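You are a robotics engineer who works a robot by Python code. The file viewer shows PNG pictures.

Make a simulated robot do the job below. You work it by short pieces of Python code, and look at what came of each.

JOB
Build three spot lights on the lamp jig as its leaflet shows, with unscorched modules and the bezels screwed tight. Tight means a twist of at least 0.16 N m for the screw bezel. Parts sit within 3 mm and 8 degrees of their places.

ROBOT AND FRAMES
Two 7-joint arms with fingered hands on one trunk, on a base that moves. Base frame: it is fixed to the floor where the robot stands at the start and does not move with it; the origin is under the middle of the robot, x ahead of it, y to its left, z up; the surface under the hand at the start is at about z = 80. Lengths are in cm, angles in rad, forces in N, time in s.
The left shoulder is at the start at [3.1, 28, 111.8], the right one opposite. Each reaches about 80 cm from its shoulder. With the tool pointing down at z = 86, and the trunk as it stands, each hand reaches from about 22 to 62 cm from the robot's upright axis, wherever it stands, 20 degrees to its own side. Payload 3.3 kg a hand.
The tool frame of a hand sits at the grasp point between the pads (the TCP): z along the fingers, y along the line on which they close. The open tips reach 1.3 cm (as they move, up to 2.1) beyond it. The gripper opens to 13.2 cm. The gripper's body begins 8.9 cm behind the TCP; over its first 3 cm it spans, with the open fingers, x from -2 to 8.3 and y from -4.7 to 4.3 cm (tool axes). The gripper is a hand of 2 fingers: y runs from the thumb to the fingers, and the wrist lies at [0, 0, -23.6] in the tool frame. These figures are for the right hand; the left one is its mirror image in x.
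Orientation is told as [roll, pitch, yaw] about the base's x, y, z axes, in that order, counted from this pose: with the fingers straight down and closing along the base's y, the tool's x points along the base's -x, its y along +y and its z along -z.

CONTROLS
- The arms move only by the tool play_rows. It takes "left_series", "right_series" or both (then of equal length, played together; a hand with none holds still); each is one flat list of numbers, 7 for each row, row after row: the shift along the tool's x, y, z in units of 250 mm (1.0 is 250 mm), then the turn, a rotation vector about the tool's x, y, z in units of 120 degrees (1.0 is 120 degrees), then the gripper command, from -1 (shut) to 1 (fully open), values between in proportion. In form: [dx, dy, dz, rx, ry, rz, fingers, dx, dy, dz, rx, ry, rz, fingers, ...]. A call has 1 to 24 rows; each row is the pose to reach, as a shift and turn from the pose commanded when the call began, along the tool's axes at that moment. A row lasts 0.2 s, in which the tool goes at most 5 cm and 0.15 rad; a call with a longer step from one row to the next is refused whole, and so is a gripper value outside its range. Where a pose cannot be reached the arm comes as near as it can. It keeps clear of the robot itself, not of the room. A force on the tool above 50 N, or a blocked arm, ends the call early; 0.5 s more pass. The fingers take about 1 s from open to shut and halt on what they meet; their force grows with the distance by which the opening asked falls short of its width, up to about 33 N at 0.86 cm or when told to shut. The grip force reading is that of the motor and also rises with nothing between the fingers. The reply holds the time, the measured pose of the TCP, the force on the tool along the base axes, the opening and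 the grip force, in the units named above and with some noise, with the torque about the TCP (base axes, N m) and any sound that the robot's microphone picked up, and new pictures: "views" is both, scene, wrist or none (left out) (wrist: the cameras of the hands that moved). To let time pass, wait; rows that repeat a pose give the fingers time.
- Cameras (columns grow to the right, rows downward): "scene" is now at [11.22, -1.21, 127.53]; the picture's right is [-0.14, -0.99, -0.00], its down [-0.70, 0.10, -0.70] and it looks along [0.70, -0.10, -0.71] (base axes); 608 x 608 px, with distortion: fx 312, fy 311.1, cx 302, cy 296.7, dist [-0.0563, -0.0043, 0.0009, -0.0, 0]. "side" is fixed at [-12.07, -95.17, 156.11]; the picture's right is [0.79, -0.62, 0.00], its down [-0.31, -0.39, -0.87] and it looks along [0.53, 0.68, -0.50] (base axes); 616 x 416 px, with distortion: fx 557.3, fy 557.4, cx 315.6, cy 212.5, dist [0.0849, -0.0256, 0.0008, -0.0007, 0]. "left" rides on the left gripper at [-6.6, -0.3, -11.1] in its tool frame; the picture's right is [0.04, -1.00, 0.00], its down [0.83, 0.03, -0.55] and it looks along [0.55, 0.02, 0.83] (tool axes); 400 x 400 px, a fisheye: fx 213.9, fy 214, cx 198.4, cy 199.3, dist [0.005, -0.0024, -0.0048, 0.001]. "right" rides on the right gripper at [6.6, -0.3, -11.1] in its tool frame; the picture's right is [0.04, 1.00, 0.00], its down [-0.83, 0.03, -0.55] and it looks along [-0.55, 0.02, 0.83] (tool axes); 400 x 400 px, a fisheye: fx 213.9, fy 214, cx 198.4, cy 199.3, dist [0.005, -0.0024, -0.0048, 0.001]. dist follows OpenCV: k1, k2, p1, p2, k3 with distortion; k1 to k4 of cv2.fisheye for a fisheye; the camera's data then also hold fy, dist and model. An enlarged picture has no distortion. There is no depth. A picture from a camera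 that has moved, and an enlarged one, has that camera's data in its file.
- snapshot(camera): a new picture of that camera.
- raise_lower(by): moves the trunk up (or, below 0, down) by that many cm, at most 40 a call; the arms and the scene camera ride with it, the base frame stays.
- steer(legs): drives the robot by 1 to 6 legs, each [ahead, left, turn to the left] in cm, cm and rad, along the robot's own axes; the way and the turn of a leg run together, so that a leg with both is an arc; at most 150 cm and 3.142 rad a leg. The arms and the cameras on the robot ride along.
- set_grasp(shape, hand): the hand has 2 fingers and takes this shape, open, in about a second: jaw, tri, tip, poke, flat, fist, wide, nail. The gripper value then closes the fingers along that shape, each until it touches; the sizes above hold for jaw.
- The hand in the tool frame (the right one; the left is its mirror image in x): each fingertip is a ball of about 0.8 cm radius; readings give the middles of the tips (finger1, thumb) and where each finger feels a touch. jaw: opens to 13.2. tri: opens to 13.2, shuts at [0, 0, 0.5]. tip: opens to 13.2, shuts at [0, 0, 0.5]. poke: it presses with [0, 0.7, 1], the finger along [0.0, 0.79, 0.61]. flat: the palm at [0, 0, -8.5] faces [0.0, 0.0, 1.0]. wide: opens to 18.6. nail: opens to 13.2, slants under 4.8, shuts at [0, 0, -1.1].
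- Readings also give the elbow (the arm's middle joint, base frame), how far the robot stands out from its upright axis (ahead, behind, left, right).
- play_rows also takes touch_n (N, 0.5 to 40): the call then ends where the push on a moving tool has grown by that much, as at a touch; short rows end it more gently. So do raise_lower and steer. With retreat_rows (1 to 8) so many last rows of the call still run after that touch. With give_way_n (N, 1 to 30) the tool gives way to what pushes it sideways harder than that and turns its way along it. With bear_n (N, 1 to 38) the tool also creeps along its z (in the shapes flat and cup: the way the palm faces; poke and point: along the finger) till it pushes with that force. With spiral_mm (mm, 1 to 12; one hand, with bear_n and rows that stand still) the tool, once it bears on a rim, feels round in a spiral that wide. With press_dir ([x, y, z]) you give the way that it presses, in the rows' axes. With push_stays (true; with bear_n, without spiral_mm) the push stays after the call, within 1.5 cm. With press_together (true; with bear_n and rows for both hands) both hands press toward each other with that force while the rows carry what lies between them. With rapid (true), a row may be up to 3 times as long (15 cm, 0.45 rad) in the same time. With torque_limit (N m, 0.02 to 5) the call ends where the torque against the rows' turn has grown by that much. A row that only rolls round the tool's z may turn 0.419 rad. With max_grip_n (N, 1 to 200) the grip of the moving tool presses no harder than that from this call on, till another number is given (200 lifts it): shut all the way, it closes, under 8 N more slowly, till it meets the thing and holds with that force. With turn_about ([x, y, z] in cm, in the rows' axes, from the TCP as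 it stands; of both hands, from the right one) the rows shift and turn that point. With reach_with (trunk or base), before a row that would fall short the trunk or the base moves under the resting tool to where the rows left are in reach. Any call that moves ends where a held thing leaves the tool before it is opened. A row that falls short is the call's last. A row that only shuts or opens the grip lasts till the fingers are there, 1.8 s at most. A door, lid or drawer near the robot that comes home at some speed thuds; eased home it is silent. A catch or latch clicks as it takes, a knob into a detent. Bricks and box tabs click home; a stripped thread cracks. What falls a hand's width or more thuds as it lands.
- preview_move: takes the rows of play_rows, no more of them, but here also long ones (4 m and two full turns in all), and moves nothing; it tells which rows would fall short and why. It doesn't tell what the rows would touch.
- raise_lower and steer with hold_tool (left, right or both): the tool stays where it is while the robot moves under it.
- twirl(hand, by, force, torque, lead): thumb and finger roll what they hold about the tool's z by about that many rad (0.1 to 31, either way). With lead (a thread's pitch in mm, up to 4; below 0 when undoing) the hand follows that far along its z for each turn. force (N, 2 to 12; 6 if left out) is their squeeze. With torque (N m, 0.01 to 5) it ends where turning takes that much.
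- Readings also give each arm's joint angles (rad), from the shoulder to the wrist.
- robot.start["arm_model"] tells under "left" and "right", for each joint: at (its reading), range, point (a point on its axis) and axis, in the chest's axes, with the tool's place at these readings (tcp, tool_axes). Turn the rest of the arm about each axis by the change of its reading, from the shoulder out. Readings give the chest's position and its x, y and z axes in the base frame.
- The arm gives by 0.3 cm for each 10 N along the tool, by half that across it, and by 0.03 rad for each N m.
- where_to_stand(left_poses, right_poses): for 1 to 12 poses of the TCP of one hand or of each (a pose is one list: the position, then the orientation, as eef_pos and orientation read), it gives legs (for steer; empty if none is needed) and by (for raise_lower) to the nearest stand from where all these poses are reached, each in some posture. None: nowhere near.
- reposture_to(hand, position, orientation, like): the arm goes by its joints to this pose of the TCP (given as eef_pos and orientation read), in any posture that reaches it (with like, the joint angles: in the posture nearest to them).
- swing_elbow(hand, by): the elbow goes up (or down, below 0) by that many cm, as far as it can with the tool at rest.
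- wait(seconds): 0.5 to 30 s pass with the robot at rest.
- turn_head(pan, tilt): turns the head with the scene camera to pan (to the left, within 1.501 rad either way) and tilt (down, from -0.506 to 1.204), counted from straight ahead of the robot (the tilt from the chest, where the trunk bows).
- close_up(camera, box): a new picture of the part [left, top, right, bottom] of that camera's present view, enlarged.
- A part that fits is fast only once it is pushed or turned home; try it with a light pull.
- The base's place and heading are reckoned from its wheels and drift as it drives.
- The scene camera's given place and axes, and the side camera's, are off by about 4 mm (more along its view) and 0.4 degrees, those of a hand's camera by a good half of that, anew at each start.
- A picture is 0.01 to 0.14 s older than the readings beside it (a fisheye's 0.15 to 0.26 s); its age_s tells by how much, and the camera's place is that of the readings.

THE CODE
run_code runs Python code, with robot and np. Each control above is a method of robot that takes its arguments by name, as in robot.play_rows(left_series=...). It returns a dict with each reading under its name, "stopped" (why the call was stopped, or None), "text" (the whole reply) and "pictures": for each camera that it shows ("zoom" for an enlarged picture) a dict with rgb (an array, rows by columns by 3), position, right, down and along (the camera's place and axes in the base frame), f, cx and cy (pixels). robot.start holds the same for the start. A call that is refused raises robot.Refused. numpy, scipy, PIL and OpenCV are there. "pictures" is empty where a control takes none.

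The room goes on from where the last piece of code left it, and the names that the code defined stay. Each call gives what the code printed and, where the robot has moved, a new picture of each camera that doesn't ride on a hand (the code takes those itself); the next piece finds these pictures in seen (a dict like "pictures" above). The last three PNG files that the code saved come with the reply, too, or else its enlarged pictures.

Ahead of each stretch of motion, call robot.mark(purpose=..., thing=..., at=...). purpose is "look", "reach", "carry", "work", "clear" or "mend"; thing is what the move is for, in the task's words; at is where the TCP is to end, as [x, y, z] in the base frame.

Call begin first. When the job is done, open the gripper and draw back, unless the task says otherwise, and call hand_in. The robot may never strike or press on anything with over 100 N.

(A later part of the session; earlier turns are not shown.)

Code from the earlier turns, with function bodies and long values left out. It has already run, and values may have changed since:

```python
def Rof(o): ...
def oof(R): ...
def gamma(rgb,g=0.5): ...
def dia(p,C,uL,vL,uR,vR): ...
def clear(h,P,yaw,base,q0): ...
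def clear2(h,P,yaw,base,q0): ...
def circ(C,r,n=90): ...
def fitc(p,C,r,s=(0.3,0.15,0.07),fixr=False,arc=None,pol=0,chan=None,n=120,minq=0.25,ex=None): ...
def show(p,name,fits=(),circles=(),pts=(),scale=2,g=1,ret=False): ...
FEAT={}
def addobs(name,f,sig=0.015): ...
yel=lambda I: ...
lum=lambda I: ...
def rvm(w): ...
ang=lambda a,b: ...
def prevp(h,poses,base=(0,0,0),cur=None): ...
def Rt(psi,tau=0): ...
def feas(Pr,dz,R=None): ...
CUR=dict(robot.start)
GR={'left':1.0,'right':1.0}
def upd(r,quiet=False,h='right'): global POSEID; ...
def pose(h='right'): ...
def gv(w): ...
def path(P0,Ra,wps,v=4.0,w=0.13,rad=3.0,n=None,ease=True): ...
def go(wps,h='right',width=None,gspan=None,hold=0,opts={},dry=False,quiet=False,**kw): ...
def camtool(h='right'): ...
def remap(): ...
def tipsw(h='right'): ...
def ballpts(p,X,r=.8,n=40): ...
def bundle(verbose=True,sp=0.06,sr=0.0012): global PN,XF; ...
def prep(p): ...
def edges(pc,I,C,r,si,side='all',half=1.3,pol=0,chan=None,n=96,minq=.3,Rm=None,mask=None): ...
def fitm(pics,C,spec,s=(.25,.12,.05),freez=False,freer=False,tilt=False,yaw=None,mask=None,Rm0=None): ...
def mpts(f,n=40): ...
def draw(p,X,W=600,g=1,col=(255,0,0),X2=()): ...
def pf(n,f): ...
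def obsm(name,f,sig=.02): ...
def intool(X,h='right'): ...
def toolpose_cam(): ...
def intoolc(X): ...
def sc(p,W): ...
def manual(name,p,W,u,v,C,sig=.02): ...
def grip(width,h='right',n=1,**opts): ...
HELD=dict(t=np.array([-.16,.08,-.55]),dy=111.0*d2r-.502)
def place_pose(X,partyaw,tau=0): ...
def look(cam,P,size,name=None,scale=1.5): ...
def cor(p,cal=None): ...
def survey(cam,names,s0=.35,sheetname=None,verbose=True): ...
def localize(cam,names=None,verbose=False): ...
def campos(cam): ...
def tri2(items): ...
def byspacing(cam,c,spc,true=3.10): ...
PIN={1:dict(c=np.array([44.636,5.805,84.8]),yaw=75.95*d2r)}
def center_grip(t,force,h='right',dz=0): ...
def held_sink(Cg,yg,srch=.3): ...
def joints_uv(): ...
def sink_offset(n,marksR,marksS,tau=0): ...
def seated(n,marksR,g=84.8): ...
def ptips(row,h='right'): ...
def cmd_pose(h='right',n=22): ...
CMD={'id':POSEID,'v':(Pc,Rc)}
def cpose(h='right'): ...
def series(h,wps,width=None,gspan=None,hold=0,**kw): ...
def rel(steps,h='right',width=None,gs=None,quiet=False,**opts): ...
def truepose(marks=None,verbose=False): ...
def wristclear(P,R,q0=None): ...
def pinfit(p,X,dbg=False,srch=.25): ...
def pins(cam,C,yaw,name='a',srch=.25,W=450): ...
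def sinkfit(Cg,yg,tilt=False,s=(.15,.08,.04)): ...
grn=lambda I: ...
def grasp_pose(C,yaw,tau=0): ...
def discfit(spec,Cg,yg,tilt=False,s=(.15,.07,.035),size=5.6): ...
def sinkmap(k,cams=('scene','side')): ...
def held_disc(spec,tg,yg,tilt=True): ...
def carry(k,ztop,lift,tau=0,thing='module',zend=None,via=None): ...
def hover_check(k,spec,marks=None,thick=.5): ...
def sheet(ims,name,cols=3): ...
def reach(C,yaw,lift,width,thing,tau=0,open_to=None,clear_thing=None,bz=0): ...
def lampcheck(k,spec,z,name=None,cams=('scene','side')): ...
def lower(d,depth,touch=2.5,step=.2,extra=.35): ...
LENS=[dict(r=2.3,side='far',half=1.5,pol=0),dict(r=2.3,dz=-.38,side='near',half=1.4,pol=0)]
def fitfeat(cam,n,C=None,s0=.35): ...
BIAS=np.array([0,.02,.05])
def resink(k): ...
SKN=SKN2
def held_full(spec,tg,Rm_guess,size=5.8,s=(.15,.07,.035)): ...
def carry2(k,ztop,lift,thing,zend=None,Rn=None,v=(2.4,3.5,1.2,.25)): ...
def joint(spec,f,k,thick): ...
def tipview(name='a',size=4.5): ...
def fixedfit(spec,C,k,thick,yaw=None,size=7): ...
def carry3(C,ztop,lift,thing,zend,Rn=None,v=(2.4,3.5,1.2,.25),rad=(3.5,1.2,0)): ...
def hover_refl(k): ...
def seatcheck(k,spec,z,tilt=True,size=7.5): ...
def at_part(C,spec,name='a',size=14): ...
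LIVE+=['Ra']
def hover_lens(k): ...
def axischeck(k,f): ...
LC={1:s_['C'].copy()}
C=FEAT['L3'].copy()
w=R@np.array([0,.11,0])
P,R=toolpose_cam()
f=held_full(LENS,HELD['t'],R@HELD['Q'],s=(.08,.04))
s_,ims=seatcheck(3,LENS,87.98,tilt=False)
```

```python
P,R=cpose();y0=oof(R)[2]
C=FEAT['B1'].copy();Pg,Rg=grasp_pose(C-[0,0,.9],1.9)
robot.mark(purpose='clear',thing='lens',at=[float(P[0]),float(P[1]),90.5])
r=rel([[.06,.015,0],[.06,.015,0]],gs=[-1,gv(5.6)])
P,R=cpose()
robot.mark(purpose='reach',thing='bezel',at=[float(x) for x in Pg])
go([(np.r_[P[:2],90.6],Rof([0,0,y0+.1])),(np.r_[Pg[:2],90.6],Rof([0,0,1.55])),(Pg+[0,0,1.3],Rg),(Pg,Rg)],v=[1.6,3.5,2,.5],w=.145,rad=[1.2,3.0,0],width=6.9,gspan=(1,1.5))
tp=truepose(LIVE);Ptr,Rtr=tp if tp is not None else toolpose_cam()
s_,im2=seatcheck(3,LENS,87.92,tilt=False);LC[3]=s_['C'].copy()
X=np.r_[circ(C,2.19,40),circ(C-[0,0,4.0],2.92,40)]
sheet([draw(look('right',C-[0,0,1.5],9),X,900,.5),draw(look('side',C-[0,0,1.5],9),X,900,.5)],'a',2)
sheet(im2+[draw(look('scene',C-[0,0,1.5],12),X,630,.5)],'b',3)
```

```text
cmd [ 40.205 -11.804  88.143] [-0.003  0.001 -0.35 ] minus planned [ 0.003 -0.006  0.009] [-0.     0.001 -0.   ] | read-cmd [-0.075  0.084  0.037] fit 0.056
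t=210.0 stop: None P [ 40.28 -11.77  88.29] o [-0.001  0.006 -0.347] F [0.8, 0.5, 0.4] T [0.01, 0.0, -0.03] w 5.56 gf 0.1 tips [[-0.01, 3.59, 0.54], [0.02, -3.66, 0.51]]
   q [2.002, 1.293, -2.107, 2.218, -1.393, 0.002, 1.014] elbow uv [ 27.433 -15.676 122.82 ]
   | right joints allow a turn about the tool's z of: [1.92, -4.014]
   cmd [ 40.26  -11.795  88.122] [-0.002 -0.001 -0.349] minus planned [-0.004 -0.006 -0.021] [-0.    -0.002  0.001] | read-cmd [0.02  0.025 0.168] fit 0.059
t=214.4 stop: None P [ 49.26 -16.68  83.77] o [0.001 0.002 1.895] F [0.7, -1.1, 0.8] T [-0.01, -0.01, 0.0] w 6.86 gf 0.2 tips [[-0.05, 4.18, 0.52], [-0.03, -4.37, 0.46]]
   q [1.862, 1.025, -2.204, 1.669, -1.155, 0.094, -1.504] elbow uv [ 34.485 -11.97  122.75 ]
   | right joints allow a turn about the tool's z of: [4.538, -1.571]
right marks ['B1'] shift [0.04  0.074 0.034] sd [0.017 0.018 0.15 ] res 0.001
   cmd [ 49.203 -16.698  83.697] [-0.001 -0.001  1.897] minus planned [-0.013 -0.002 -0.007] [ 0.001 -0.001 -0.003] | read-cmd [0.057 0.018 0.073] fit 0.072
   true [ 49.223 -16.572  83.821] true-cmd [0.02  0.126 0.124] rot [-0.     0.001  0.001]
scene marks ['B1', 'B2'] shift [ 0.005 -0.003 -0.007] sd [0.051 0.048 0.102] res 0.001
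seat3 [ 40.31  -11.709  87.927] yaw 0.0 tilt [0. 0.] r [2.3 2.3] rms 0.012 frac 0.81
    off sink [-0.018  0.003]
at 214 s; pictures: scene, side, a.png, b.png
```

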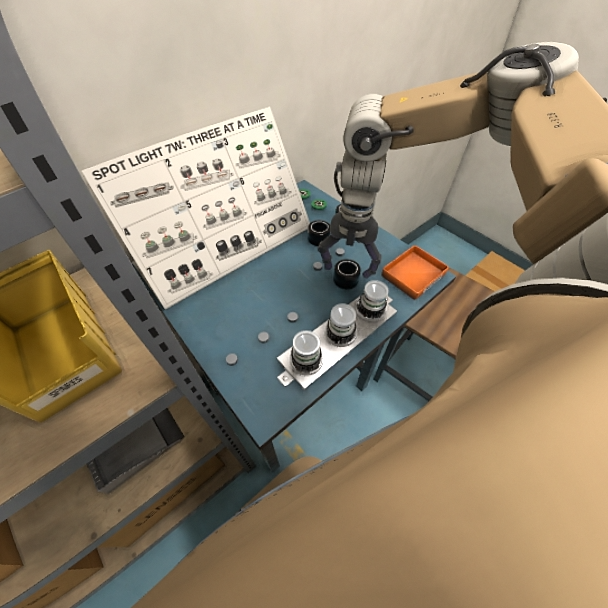

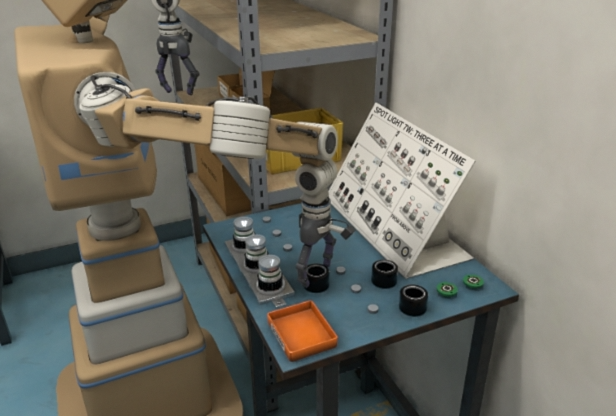

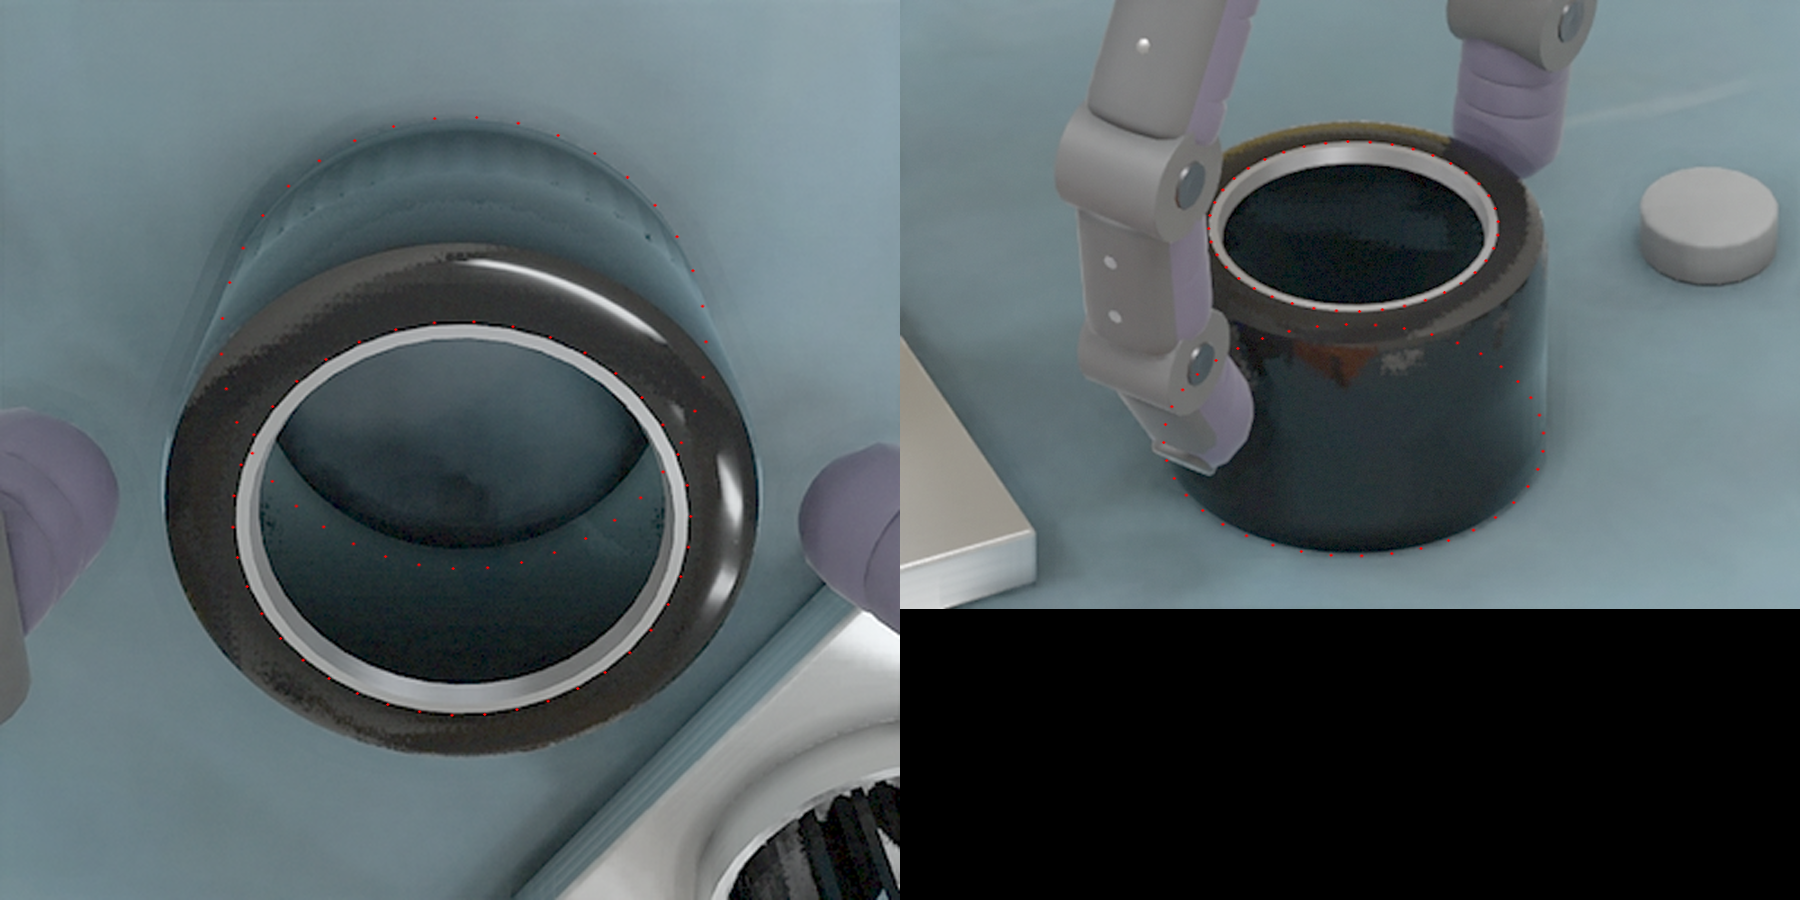

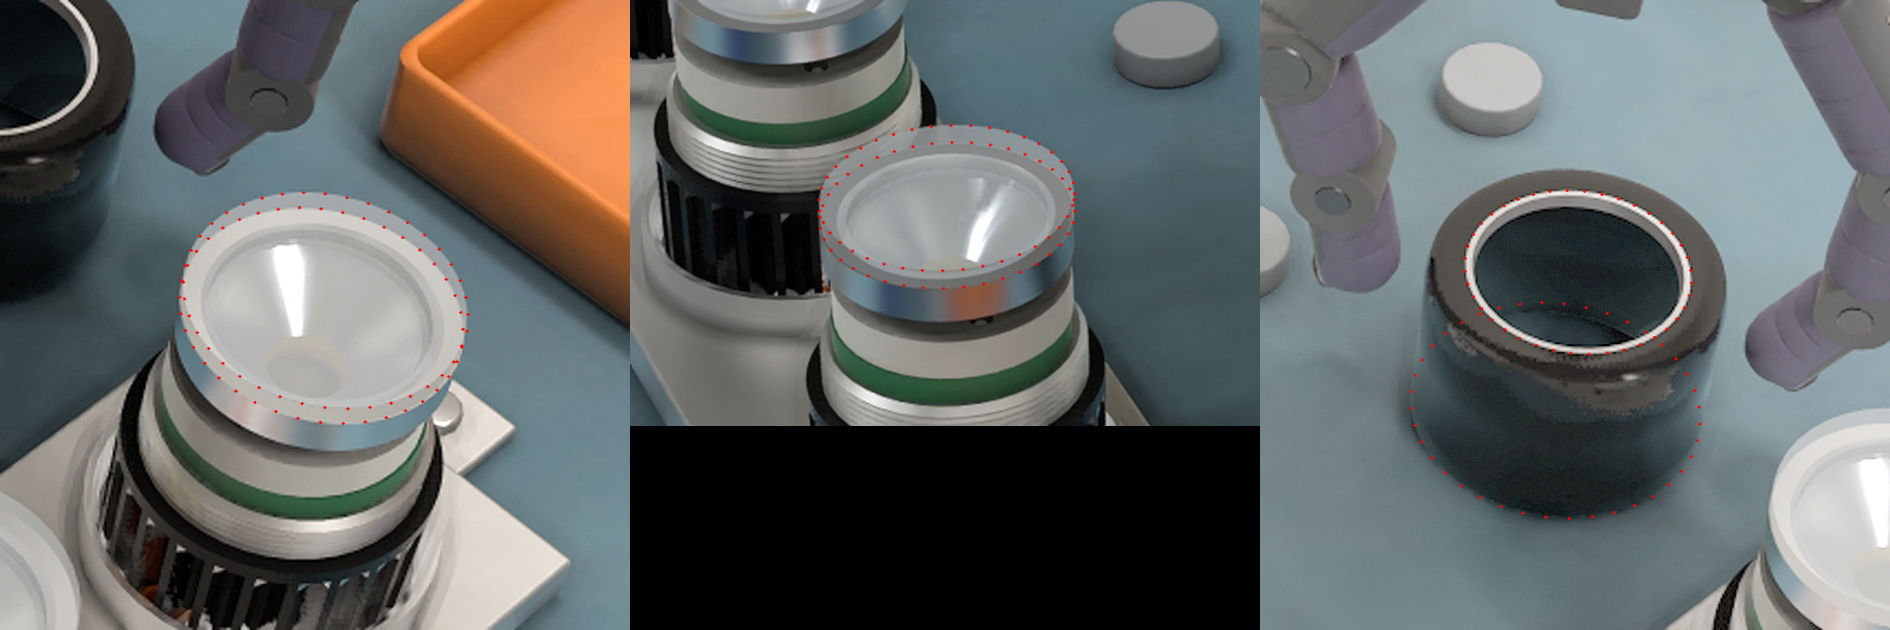

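```python
pr=look('right',C-[0,0,1.2],7.5)
RING=[{'r':2.19,'pol':-1}]
f=fitm([pr],C,RING,s=(.1,.04),freez=True,tilt=True);pf('ring',f);Cc=f['C']
print('in tool',Rtr.T@(Cc-Ptr))
def rad_at(p,Cc,dz,r,side,half,pol,si=.15,g=.5):
    q=dict(p);q['rgb']=gamma(p['rgb'],g);pc,I=prep(q)
    D,n_,pxcm=edges(pc,I,Cc+[0,0,dz],r,si,side,half,pol,None,160)
    X=pc['position']+D*((Cc[2]+dz-pc['position'][2])/D[:,2])[:,None];rr=np.linalg.norm(X[:,:2]-Cc[:2],axis=1)
    return 'dz %.2f r %.3f mad %.3f n %d/%d'%(dz,np.median(rr),np.median(np.abs(rr-np.median(rr))),len(rr),n_)
print('ring inner near',rad_at(pr,Cc,0,2.02,'near',1.2,1,.1))
for dz in(-.2,-.3,-.35,-.4,-.5): print('lip far',rad_at(pr,Cc,dz,2.0,'far',1.4,1,.12))
print('bore',rad_at(pr,Cc,-4.0,2.55,'far',.9,-1,.2),rad_at(pr,Cc,-4.0,2.55,'far',.9,1,.2))
for c in('side','scene'):
    p=look(c,C-[0,0,2],8)
    for dz in(-4.0,-3.9,-3.8): print(c,'bottom',rad_at(p,C,dz,2.88,'near',1.2,1,.2,g=1))
X=np.r_[circ(Cc-[0,0,4],2.55,60)]
sheet([draw(pr,X,1100,.4,X2=circ(Cc-[0,0,.35],2.0,40))],'a')
```

```text
ring [ 49.181 -16.585  83.987] yaw 0.0 tilt [ 0.082 -0.059] r [2.19] rms 0.002 frac 1.00
in tool [-0.002  0.044 -0.166]
ring inner near dz 0.00 r 2.065 mad 0.002 n 61/61
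lip far dz -0.20 r 1.969 mad 0.009 n 71/71
lip far dz -0.30 r 2.030 mad 0.003 n 71/71
lip far dz -0.35 r 2.064 mad 0.008 n 71/71
lip far dz -0.40 r 2.094 mad 0.014 n 71/71
lip far dz -0.50 r 2.091 mad 0.012 n 18/71
bore dz -4.00 r 2.523 mad 0.027 n 45/45 dz -4.00 r 2.604 mad 0.005 n 45/45
side bottom dz -4.00 r 2.860 mad 0.005 n 60/61
side bottom dz -3.90 r 2.974 mad 0.013 n 59/61
side bottom dz -3.80 r 3.048 mad 0.021 n 31/61
scene bottom dz -4.00 r 2.890 mad 0.037 n 62/62
scene bottom dz -3.90 r 2.954 mad 0.029 n 61/62
scene bottom dz -3.80 r 3.023 mad 0.017 n 52/62
at 214 s; pictures: a.png
```

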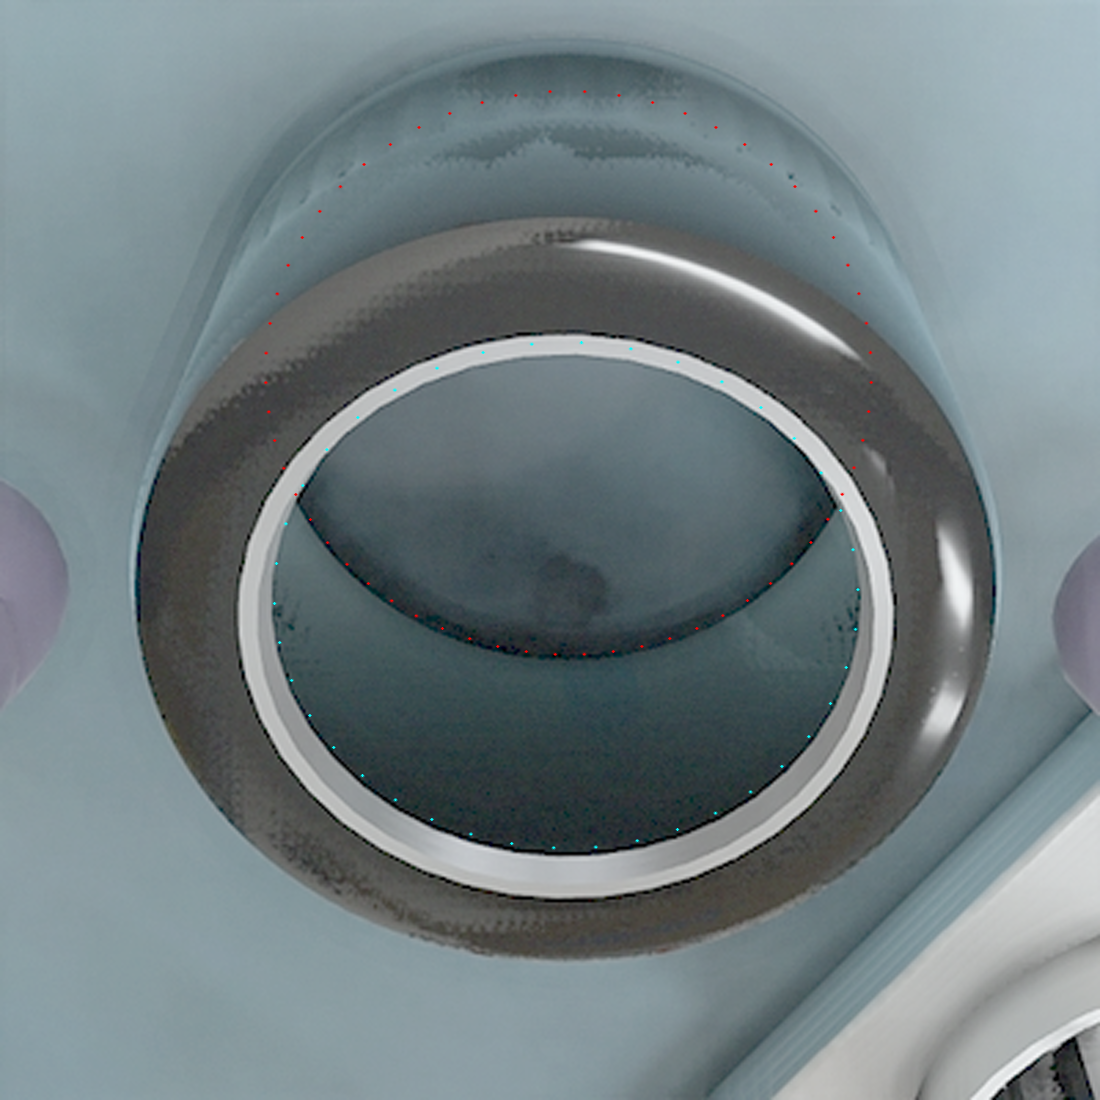

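```python
for n in('B1','B2','B3'):
    ps=[look(c,FEAT[n],6) for c in('scene','side')]
    q=fitm(ps,FEAT[n],RING,s=(.08,.04),freez=True,freer=True);pf(n,q);print('   ',q['C']-FEAT[n])
    print('   scene',rad_at(ps[0],FEAT[n],0,2.17,'all',1,-1,.06,g=1),'side',rad_at(ps[1],FEAT[n],0,2.17,'all',1,-1,.06,g=1))
q=fitm([pr],C,RING,s=(.08,.04),freer=True);pf('hand, z fixed',q)
```

```text
B1 [ 49.219 -16.679  84.153] yaw 0.0 tilt [0. 0.] r [2.185] rms 0.006 frac 0.99
    [ 0.003 -0.003 -0.001]
   scene dz 0.00 r 2.183 mad 0.004 n 160/160 side dz 0.00 r 2.188 mad 0.006 n 160/160
B2 [ 62.167 -24.918  84.15 ] yaw 0.0 tilt [0. 0.] r [2.186] rms 0.007 frac 1.00
    [-0.001 -0.001 -0.004]
   scene dz 0.00 r 2.185 mad 0.004 n 160/160 side dz 0.00 r 2.184 mad 0.006 n 160/160
B3 [ 60.347 -35.285  84.152] yaw 0.0 tilt [0. 0.] r [2.184] rms 0.005 frac 0.62
    [-0.002  0.009 -0.   ]
   scene dz 0.00 r 2.186 mad 0.005 n 45/160 side dz 0.00 r 2.186 mad 0.005 n 160/160
hand, z fixed [ 49.216 -16.679  84.154] yaw 0.0 tilt [0. 0.] r [2.158] rms 0.002 frac 1.00
at 214 s; pictures: 4680_zoom.png, 4682_zoom.png, 4684_zoom.png
```

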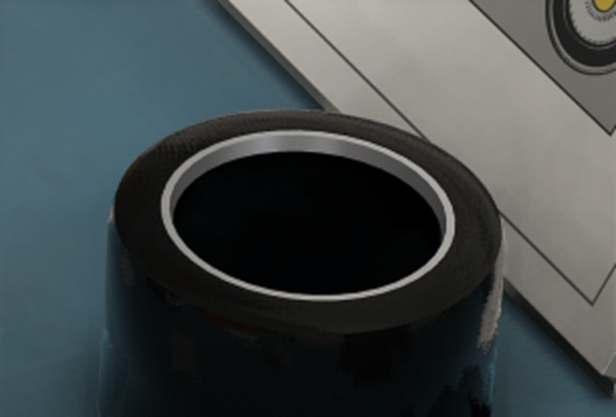

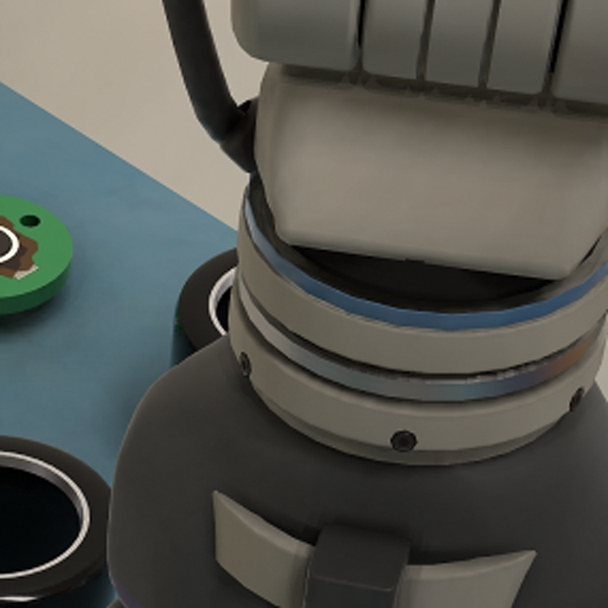

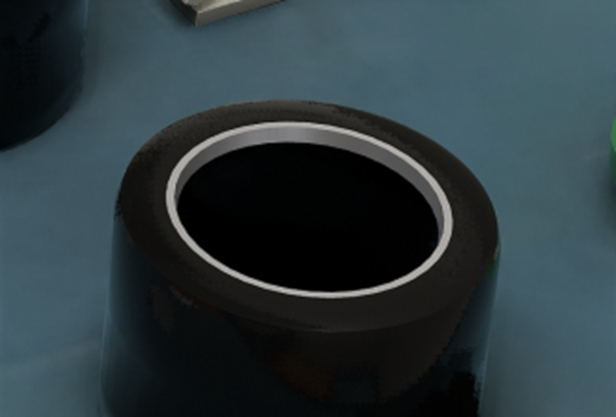

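```python
BEZ=[{'r':2.18,'pol':-1},{'r':2.055,'side':'near','half':1.2,'pol':1,'smax':.05},{'r':2.055,'dz':-.35,'side':'far','half':1.3,'pol':1,'smax':.05}]
grip(0,max_grip_n=8);LIVE.remove('B1')
P,R=toolpose_cam()
f=held_full(BEZ[:1],[0,0,-.4],np.eye(3),size=7,s=(.25,.1,.04))
f=held_full(BEZ,HELD['t'],np.eye(3),size=7,s=(.05,.03))
ps=[look(c,C-[0,0,1],8) for c in('scene','side')]
q=fitm(ps,C,BEZ[:1],s=(.2,.08,.04),freez=True,tilt=True);pf('fixed',q)
sheet([draw(f['pics'][0],mpts(f),630,.6)]+[draw(p,mpts(q),630,.6) for p in ps],'a')
```

```text
t=215.7 stop: None P [ 49.24 -16.67  83.77] o [0.001 0.002 1.895] F [0.5, 0.6, 0.7] T [0.02, -0.01, 0.01] w 5.35 gf 7.7 tips [[0.05, 3.39, 0.55], [0.0, -3.37, 0.55]]
   q [1.862, 1.026, -2.204, 1.67, -1.155, 0.094, -1.503] elbow uv [ 34.485 -11.97  122.75 ]
   | left_mean force: [-0.02, 0.08, -0.13]
   | right_mean force: [-0.01, -0.12, -0.19]
   | right_touch: [[-0.05, 2.93, 0.48], [-0.06, -2.96, 0.42]]
   | right joints allow a turn about the tool's z of: [4.538, -1.571]
held [ 49.073 -16.658  84.206] yaw 0.0 tilt [ 0.176 -0.045] r [2.18] rms 0.002 frac 1.00
held t [-0.013  0.086 -0.418] normal [ 0.001  0.002 -1.   ]
held [ 49.07  -16.649  84.191] yaw 0.0 tilt [0.406 0.023] r [2.18  2.055 2.055] rms 0.006 frac 0.98
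held t [-0.023  0.086 -0.403] normal [ 0.006  0.002 -1.   ]
fixed [ 49.206 -16.692  84.18 ] yaw 0.0 tilt [ 0.167 -0.167] r [2.18] rms 0.008 frac 0.93
at 216 s; pictures: scene, side, a.png
```

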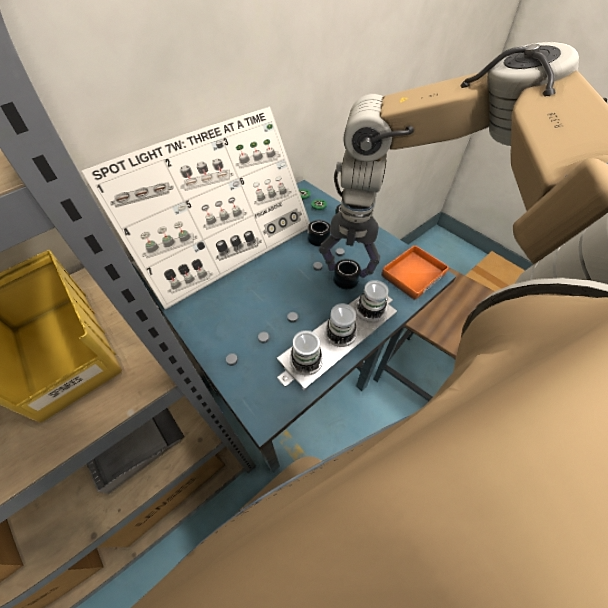

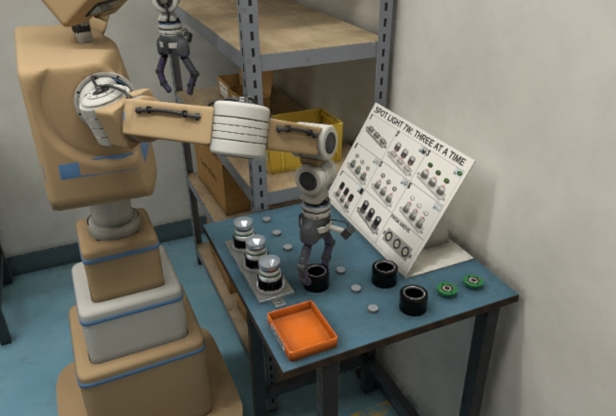

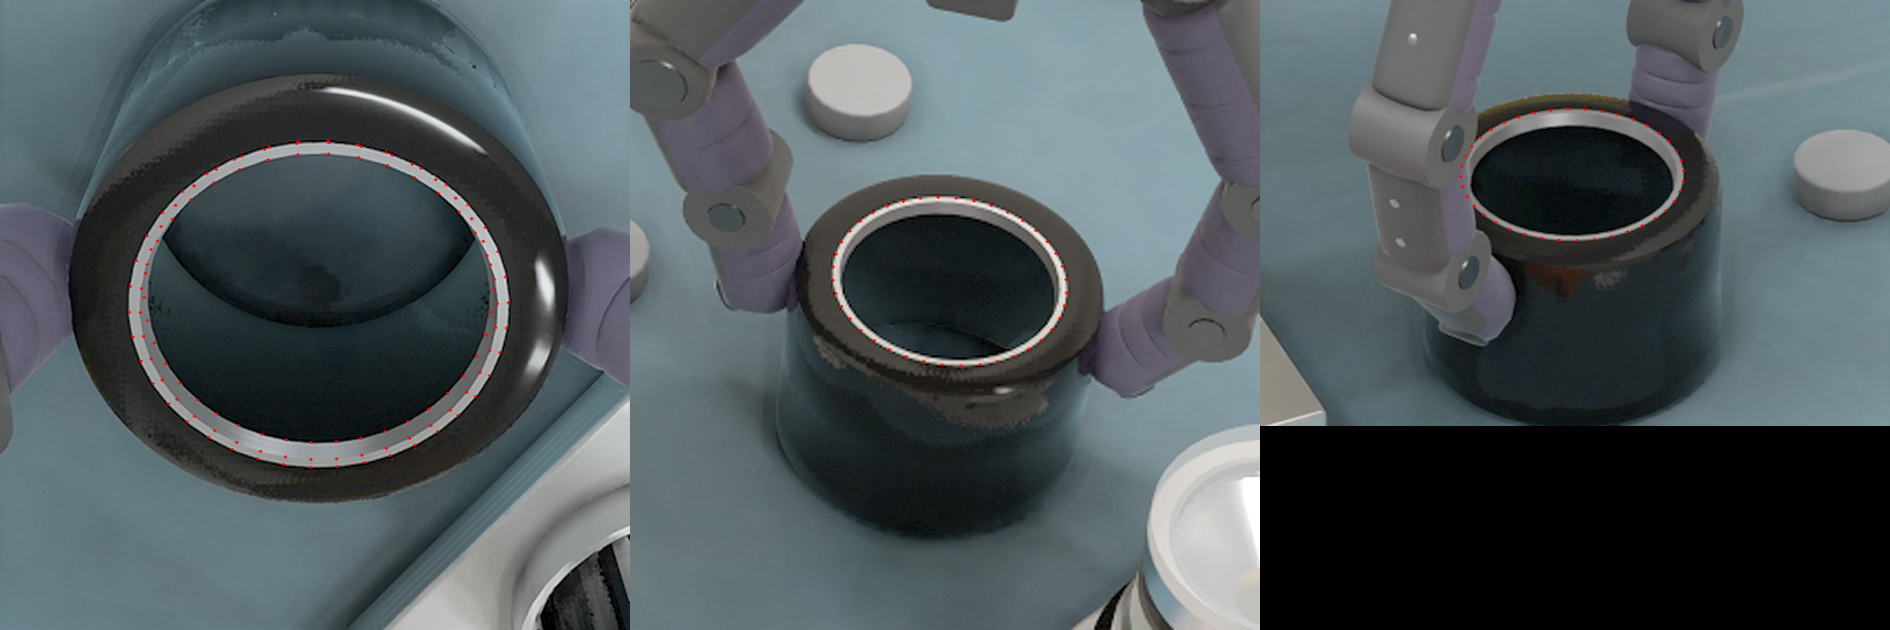

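```python
HELD['t']=np.array([-.015,.086,-.415])
def carry_bez(k,psi_end,psi_lift=None,lift=92.9):
    P,R=cpose();y0=oof(R)[2];Rn=Rof([0,0,psi_end])
    Pt=np.r_[AX[k],92.3]-BIAS-Rn@HELD['t']
    robot.mark(purpose='carry',thing='bezel',at=[float(Pt[0]),float(Pt[1]),88.5])
    return go([(np.r_[P[:2],lift],Rof([0,0,psi_lift])),(np.r_[Pt[:2],lift],Rof([0,0,psi_end-.06])),(Pt+[0,0,.4],Rn),(Pt,Rn)],v=[2.6,3.5,.8,.2],w=.145,rad=[3.0,.6,0])
AX={1:np.array([44.655,5.78]),2:np.array([42.505,-2.935]),3:np.array([40.32,-11.71])}
def hover_bez(k):
    P,R=toolpose_cam()
    p=look('right',P+R@HELD['t']-[0,0,2.2],9.5)
    f=fitm([look('right',P+R@HELD['t'],7)],P+R@HELD['t'],BEZ[:1],s=(.15,.06,.03),freez=True,tilt=True);pf('hand',f);print('   t',R.T@(f['C']-P))
    g2=fitm([p],PIN[k]['c'],SKN,s=(.2,.1,.05));pf('sink',g2);Cb=f['C']-f['Rm'][:,2]*4
    print('   hand: sink-bottom',g2['C'][:2]-Cb[:2],'sink-top',g2['C'][:2]-f['C'][:2],'gap %.2f'%(Cb[2]-87.92))
    localize('scene',LIVE);ps=[look(c,f['C']-[0,0,3],11) for c in('scene','side')]
    j=fitm([look(c,f['C'],6) for c in('scene','side')],f['C'],BEZ[:1],s=(.25,.1,.04),freez=True,Rm0=f['tilt']);pf('fixed',j);Cj=j['C']-f['Rm'][:,2]*4
    print('   fixed: axis-bottom',AX[k]-Cj[:2],'axis-top',AX[k]-j['C'][:2],'gap %.2f'%(Cj[2]-87.92))
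    sheet([draw(p,np.r_[mpts(f),circ(Cb,2.86,40)],630,.6,X2=mpts(g2))]+[draw(q,np.r_[mpts(j),circ(Cj,2.86,40)],630,.6,X2=circ(np.r_[AX[k],87.92],2.3,40)) for q in ps],'a',3)
    return f,j
r=carry_bez(1,4.25,2.35)
out=hover_bez(1)
```

```text
cmd [ 49.21  -16.683  83.732] [ 0.002 -0.002  1.9  ] minus planned [-0.005  0.013  0.028] [0.001 0.002 0.   ] | read-cmd [0.03  0.013 0.038] fit 0.063
t=220.6 stop: None P [44.59  5.92 91.79] o [-0.004  0.003 -2.037] F [-0.9, 0.6, 0.2] T [-0.02, -0.01, -0.01] w 5.3 gf 8.1 tips [[0.05, 3.39, 0.55], [0.0, -3.37, 0.55]]
   q [2.042, 0.63, -1.988, 2.423, -1.208, 0.129, -2.733] elbow uv [ 40.404  -3.075 129.13 ]
   | right_touch: [[0.02, 2.87, 0.52], [-0.02, -2.9, 0.5]]
   | right joints allow a turn about the tool's z of: [5.76, -0.175]
hand [44.506  5.909 92.352] yaw 0.0 tilt [0.132 0.32 ] r [2.18] rms 0.002 frac 1.00
   t [ 0.001  0.071 -0.443]
sink [44.485  5.85  84.937] yaw 0.0 tilt [0. 0.] r [2.42  2.735] rms 0.009 frac 0.93
   hand: sink-bottom [ 0.001 -0.068] sink-top [-0.021 -0.059] gap 0.43
scene no marks
fixed [44.666  5.829 92.303] yaw 0.0 tilt [0.132 0.32 ] r [2.18] rms 0.009 frac 0.83
   fixed: axis-bottom [ 0.012 -0.058] axis-top [-0.011 -0.049] gap 0.38
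at 221 s; pictures: scene, side, a.png
```

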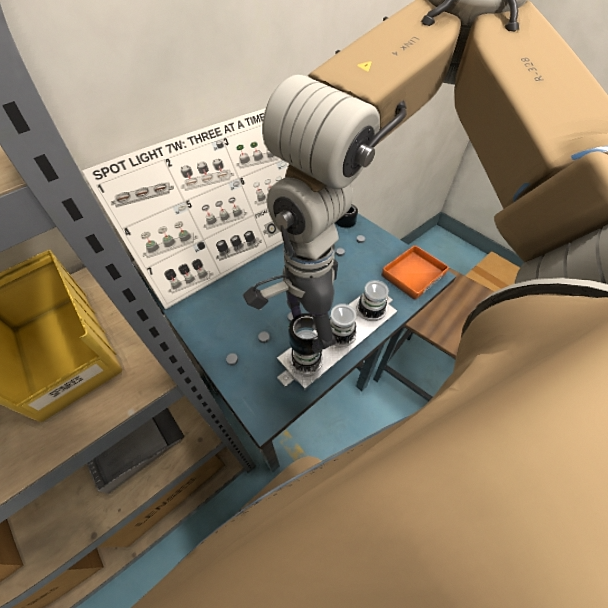

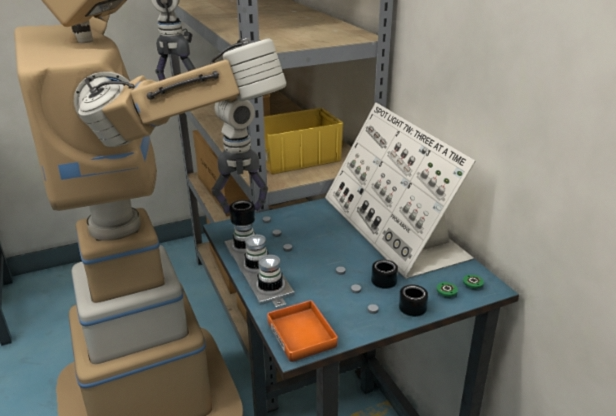

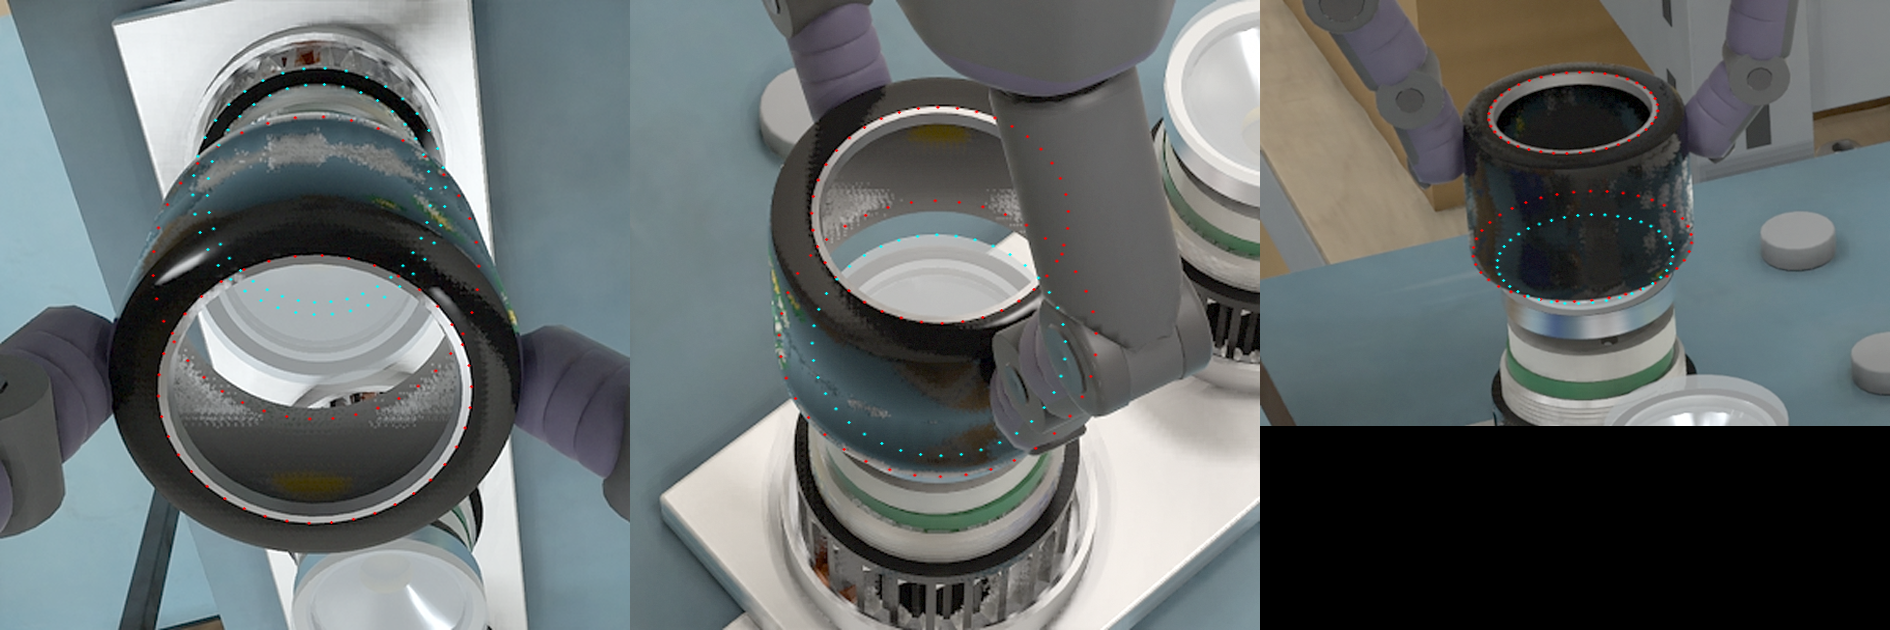

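```python
d=[0.0,-0.06]
zs=[.1,.3,.55,.9,1.35,1.8,2.25,2.65,2.95,3.15,3.35,3.55,3.75,3.95,4.1]
r=rel([[*d,-z] for z in zs],touch_n=3)
def bez_state(k,guess=None,name='a'):
    P,R=toolpose_cam();G=P+R@HELD['t'] if guess is None else np.array(guess)
    f=fitm([look('right',G,7)],G,BEZ[:1],s=(.3,.12,.05,.03),freez=True,tilt=True);pf('hand',f);print('   t',R.T@(f['C']-P))
    j=fitm([look(c,f['C'],6) for c in('scene','side')],f['C'],BEZ[:1],s=(.25,.1,.04),freez=True,tilt=True);pf('fixed',j);print('   off axis',j['C'][:2]-AX[k])
    ps=[look(c,np.r_[AX[k],86],9) for c in('scene','side')]
    sheet([draw(f['pics'][0],mpts(f),630,.6)]+[draw(q,np.r_[mpts(j),circ(j['C']-j['Rm'][:,2]*4,2.86,40)],W,.6) for q,W in zip(ps,(630,930))],name,3)
    return f,j
f,j=bez_state(1)
```

```text
cmd [44.6    5.817 91.818] [ 0.001  0.001 -2.035] minus planned [ 0.015  0.005 -0.017] [ 0.    -0.001 -0.002] | read-cmd [-0.01   0.103 -0.028] fit 0.062
t=224.0 stop: stopped in row 14 (right hand): the force on the tool changed by as much as was asked; the commanded pose now lies on the row's line, as far along as the tool got P [44.6   5.76 88.18] o [-0.004  0.001 -2.037] F [-0.7, -1.1, 1.5] T [-0.03, -0.01, 0.0] w 5.3 gf 7.7 tips [[0.05, 3.39, 0.55], [0.0, -3.37, 0.55]]
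   q [1.93, 0.604, -2.059, 2.379, -1.169, -0.014, -2.772] elbow uv [ 41.556  -2.688 126.55 ]
   | right_touch: [[-0.02, 2.88, 0.41], [-0.05, -2.9, 0.43]]
   | right joints allow a turn about the tool's z of: [5.76, -0.175]
   | stopped in row 14 (right hand): the force on the tool changed by as much as was asked; the commanded pose now lies on the row's line, as far along as the tool got
hand [44.447  5.743 88.66 ] yaw 0.0 tilt [-0.012  0.3  ] r [2.18] rms 0.002 frac 1.00
   t [-0.011  0.051 -0.486]
fixed [44.627  5.778 88.687] yaw 0.0 tilt [ 0.164 -0.06 ] r [2.18] rms 0.008 frac 0.83
   off axis [-0.028 -0.002]
at 224 s; pictures: scene, side, a.png
```

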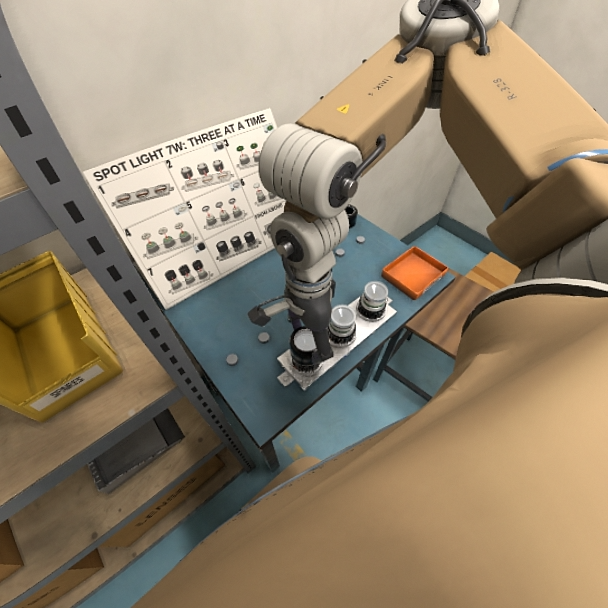

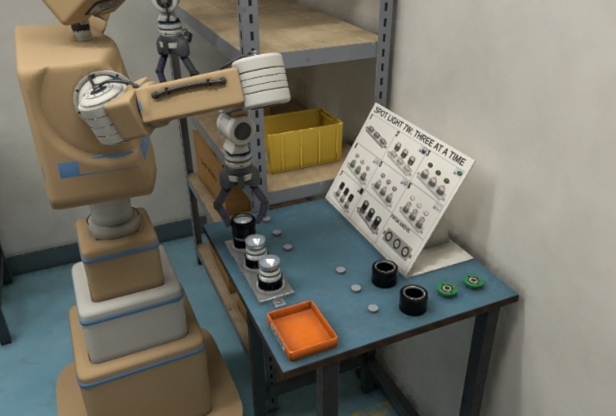

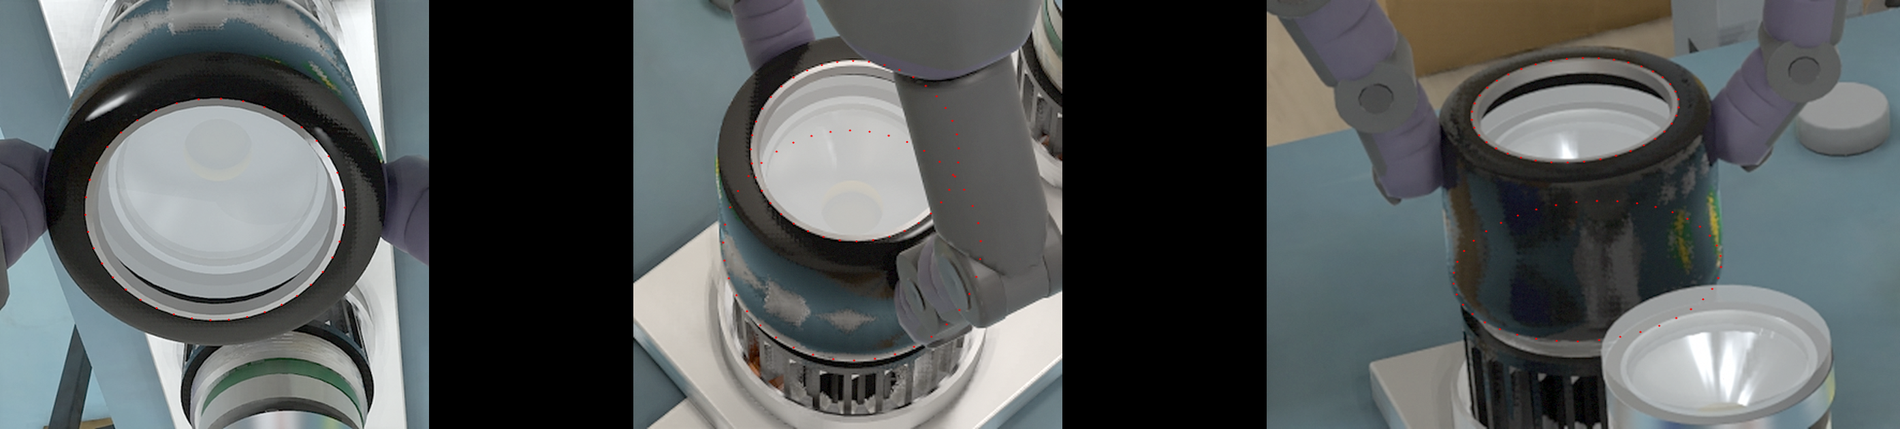

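```python
HELD['t']=np.array([-.01,.055,-.486])
def roll(angs,g=None,**opts):
    g=GR['right'] if g is None else g;gs=g if isinstance(g,(list,tuple)) else [g]*len(angs)
    rows=[]
    for a,gg in zip(angs,gs): rows+=[0,0,0,0,0,float(a)/(2*np.pi/3),float(gg)]
    CMD.pop('exp',None)
    r=robot.play_rows(right_series=rows,**opts);GR['right']=gs[-1];return upd(r)
robot.mark(purpose='work',thing='bezel',at=[44.63,5.78,87.8])
z0=j['C'][2];q0=CUR['right_joint angles'][6]
r=roll(list(np.cumsum([.15,.25]+[.3]*8)),bear_n=3,torque_limit=.12,turn_about=[-.01,.055,0])
f,j=bez_state(1)
dq=CUR['right_joint angles'][6]-q0;print('turned',dq,'sank',z0-j['C'][2],'pitch',(z0-j['C'][2])/dq*2*np.pi)
```

```text
t=226.5 stop: None P [44.73  5.8  88.04] o [ 0.001 -0.003  1.447] F [-0.1, 0.6, 1.4] T [0.04, -0.05, 0.01] w 5.33 gf 7.7 tips [[0.05, 3.39, 0.55], [0.0, -3.51, 0.35]]
   q [1.845, 0.634, -1.946, 2.374, -1.269, -0.021, 0.023] elbow uv [ 42.089  -3.116 124.71 ]
   | right_touch: [[-0.01, 2.92, 0.51], [0.05, -2.9, 0.39]]
   | right joints allow a turn about the tool's z of: [2.967, -2.967]
hand [44.564  5.815 88.752] yaw 0.0 tilt [0.268 0.055] r [2.18] rms 0.002 frac 1.00
   t [-0.008  0.089 -0.517]
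fixed [44.627  5.755 88.626] yaw 0.0 tilt [ 0.276 -0.086] r [2.18] rms 0.009 frac 1.00
   off axis [-0.028 -0.025]
turned 2.795 sank 0.061562012026470825 pitch 0.13839196044548638
at 226 s; pictures: scene, side, a.png
```

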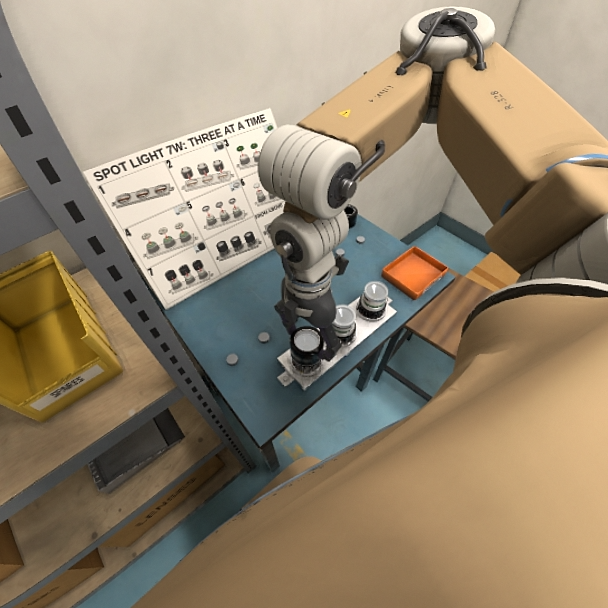

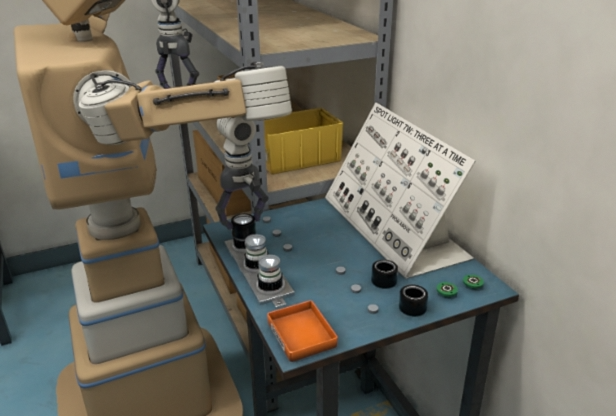

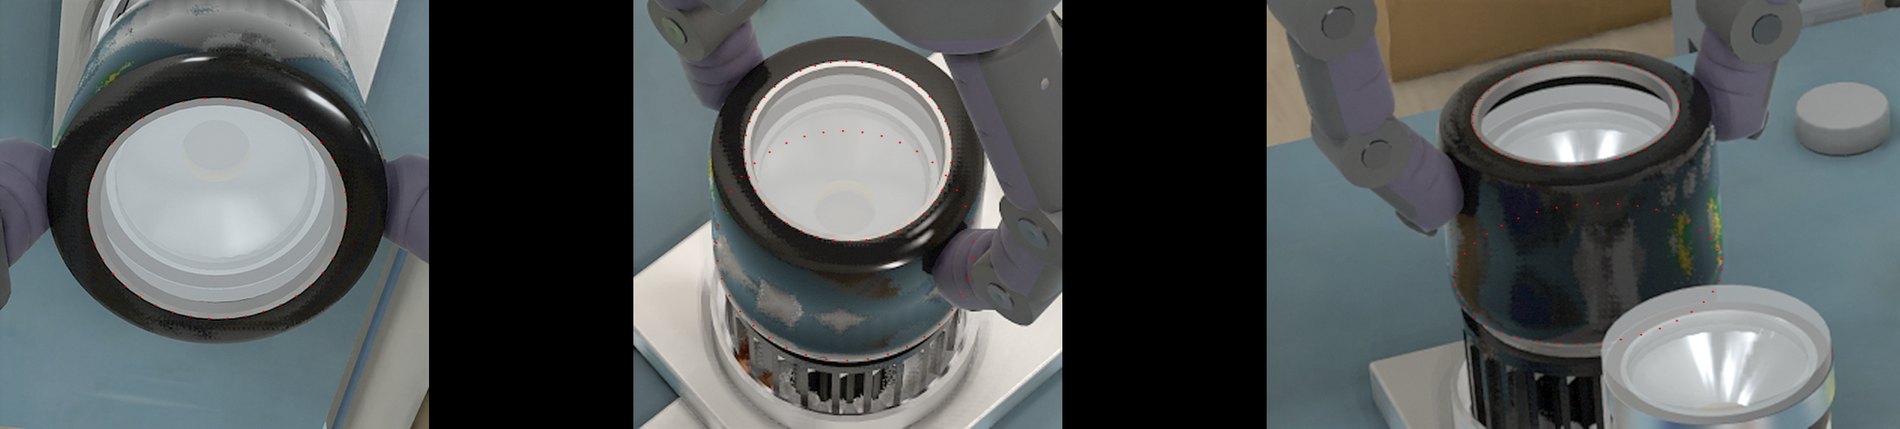

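```python
z1=j['C'][2];q1=CUR['right_joint angles'][6]
r=roll(list(np.cumsum([.2,.35]+[.4]*5+[.25,.1])),bear_n=3,torque_limit=.12,turn_about=[-.01,.075,0])
f,j=bez_state(1)
dq=CUR['right_joint angles'][6]-q1;print('turned',dq,'sank',z1-j['C'][2],'pitch',(z1-j['C'][2])/dq*2*np.pi)
```

```text
t=228.9 stop: None P [44.59  5.68 88.13] o [-0.001  0.001 -1.458] F [-1.6, 0.0, 1.7] T [0.0, 0.03, 0.02] w 5.33 gf 8.0 tips [[0.05, 3.39, 0.55], [0.0, -3.51, 0.35]]
   q [1.761, 0.656, -1.834, 2.374, -1.363, -0.026, 2.927] elbow uv [ 41.947  -3.468 123.05 ]
   | right_touch: [[0.01, 2.88, 0.48], [-0.06, -2.92, 0.4]]
   | right joints allow a turn about the tool's z of: [0.0, -5.934]
hand [44.446  5.634 88.527] yaw 0.0 tilt [-0.065  0.391] r [2.18] rms 0.002 frac 1.00
   t [ 0.006  0.081 -0.518]
fixed [44.615  5.72  88.557] yaw 0.0 tilt [ 0.116 -0.069] r [2.18] rms 0.007 frac 1.00
   off axis [-0.04 -0.06]
turned 2.904 sank 0.06901526365535915 pitch 0.14932358490718936
at 229 s; pictures: scene, side, a.png
```

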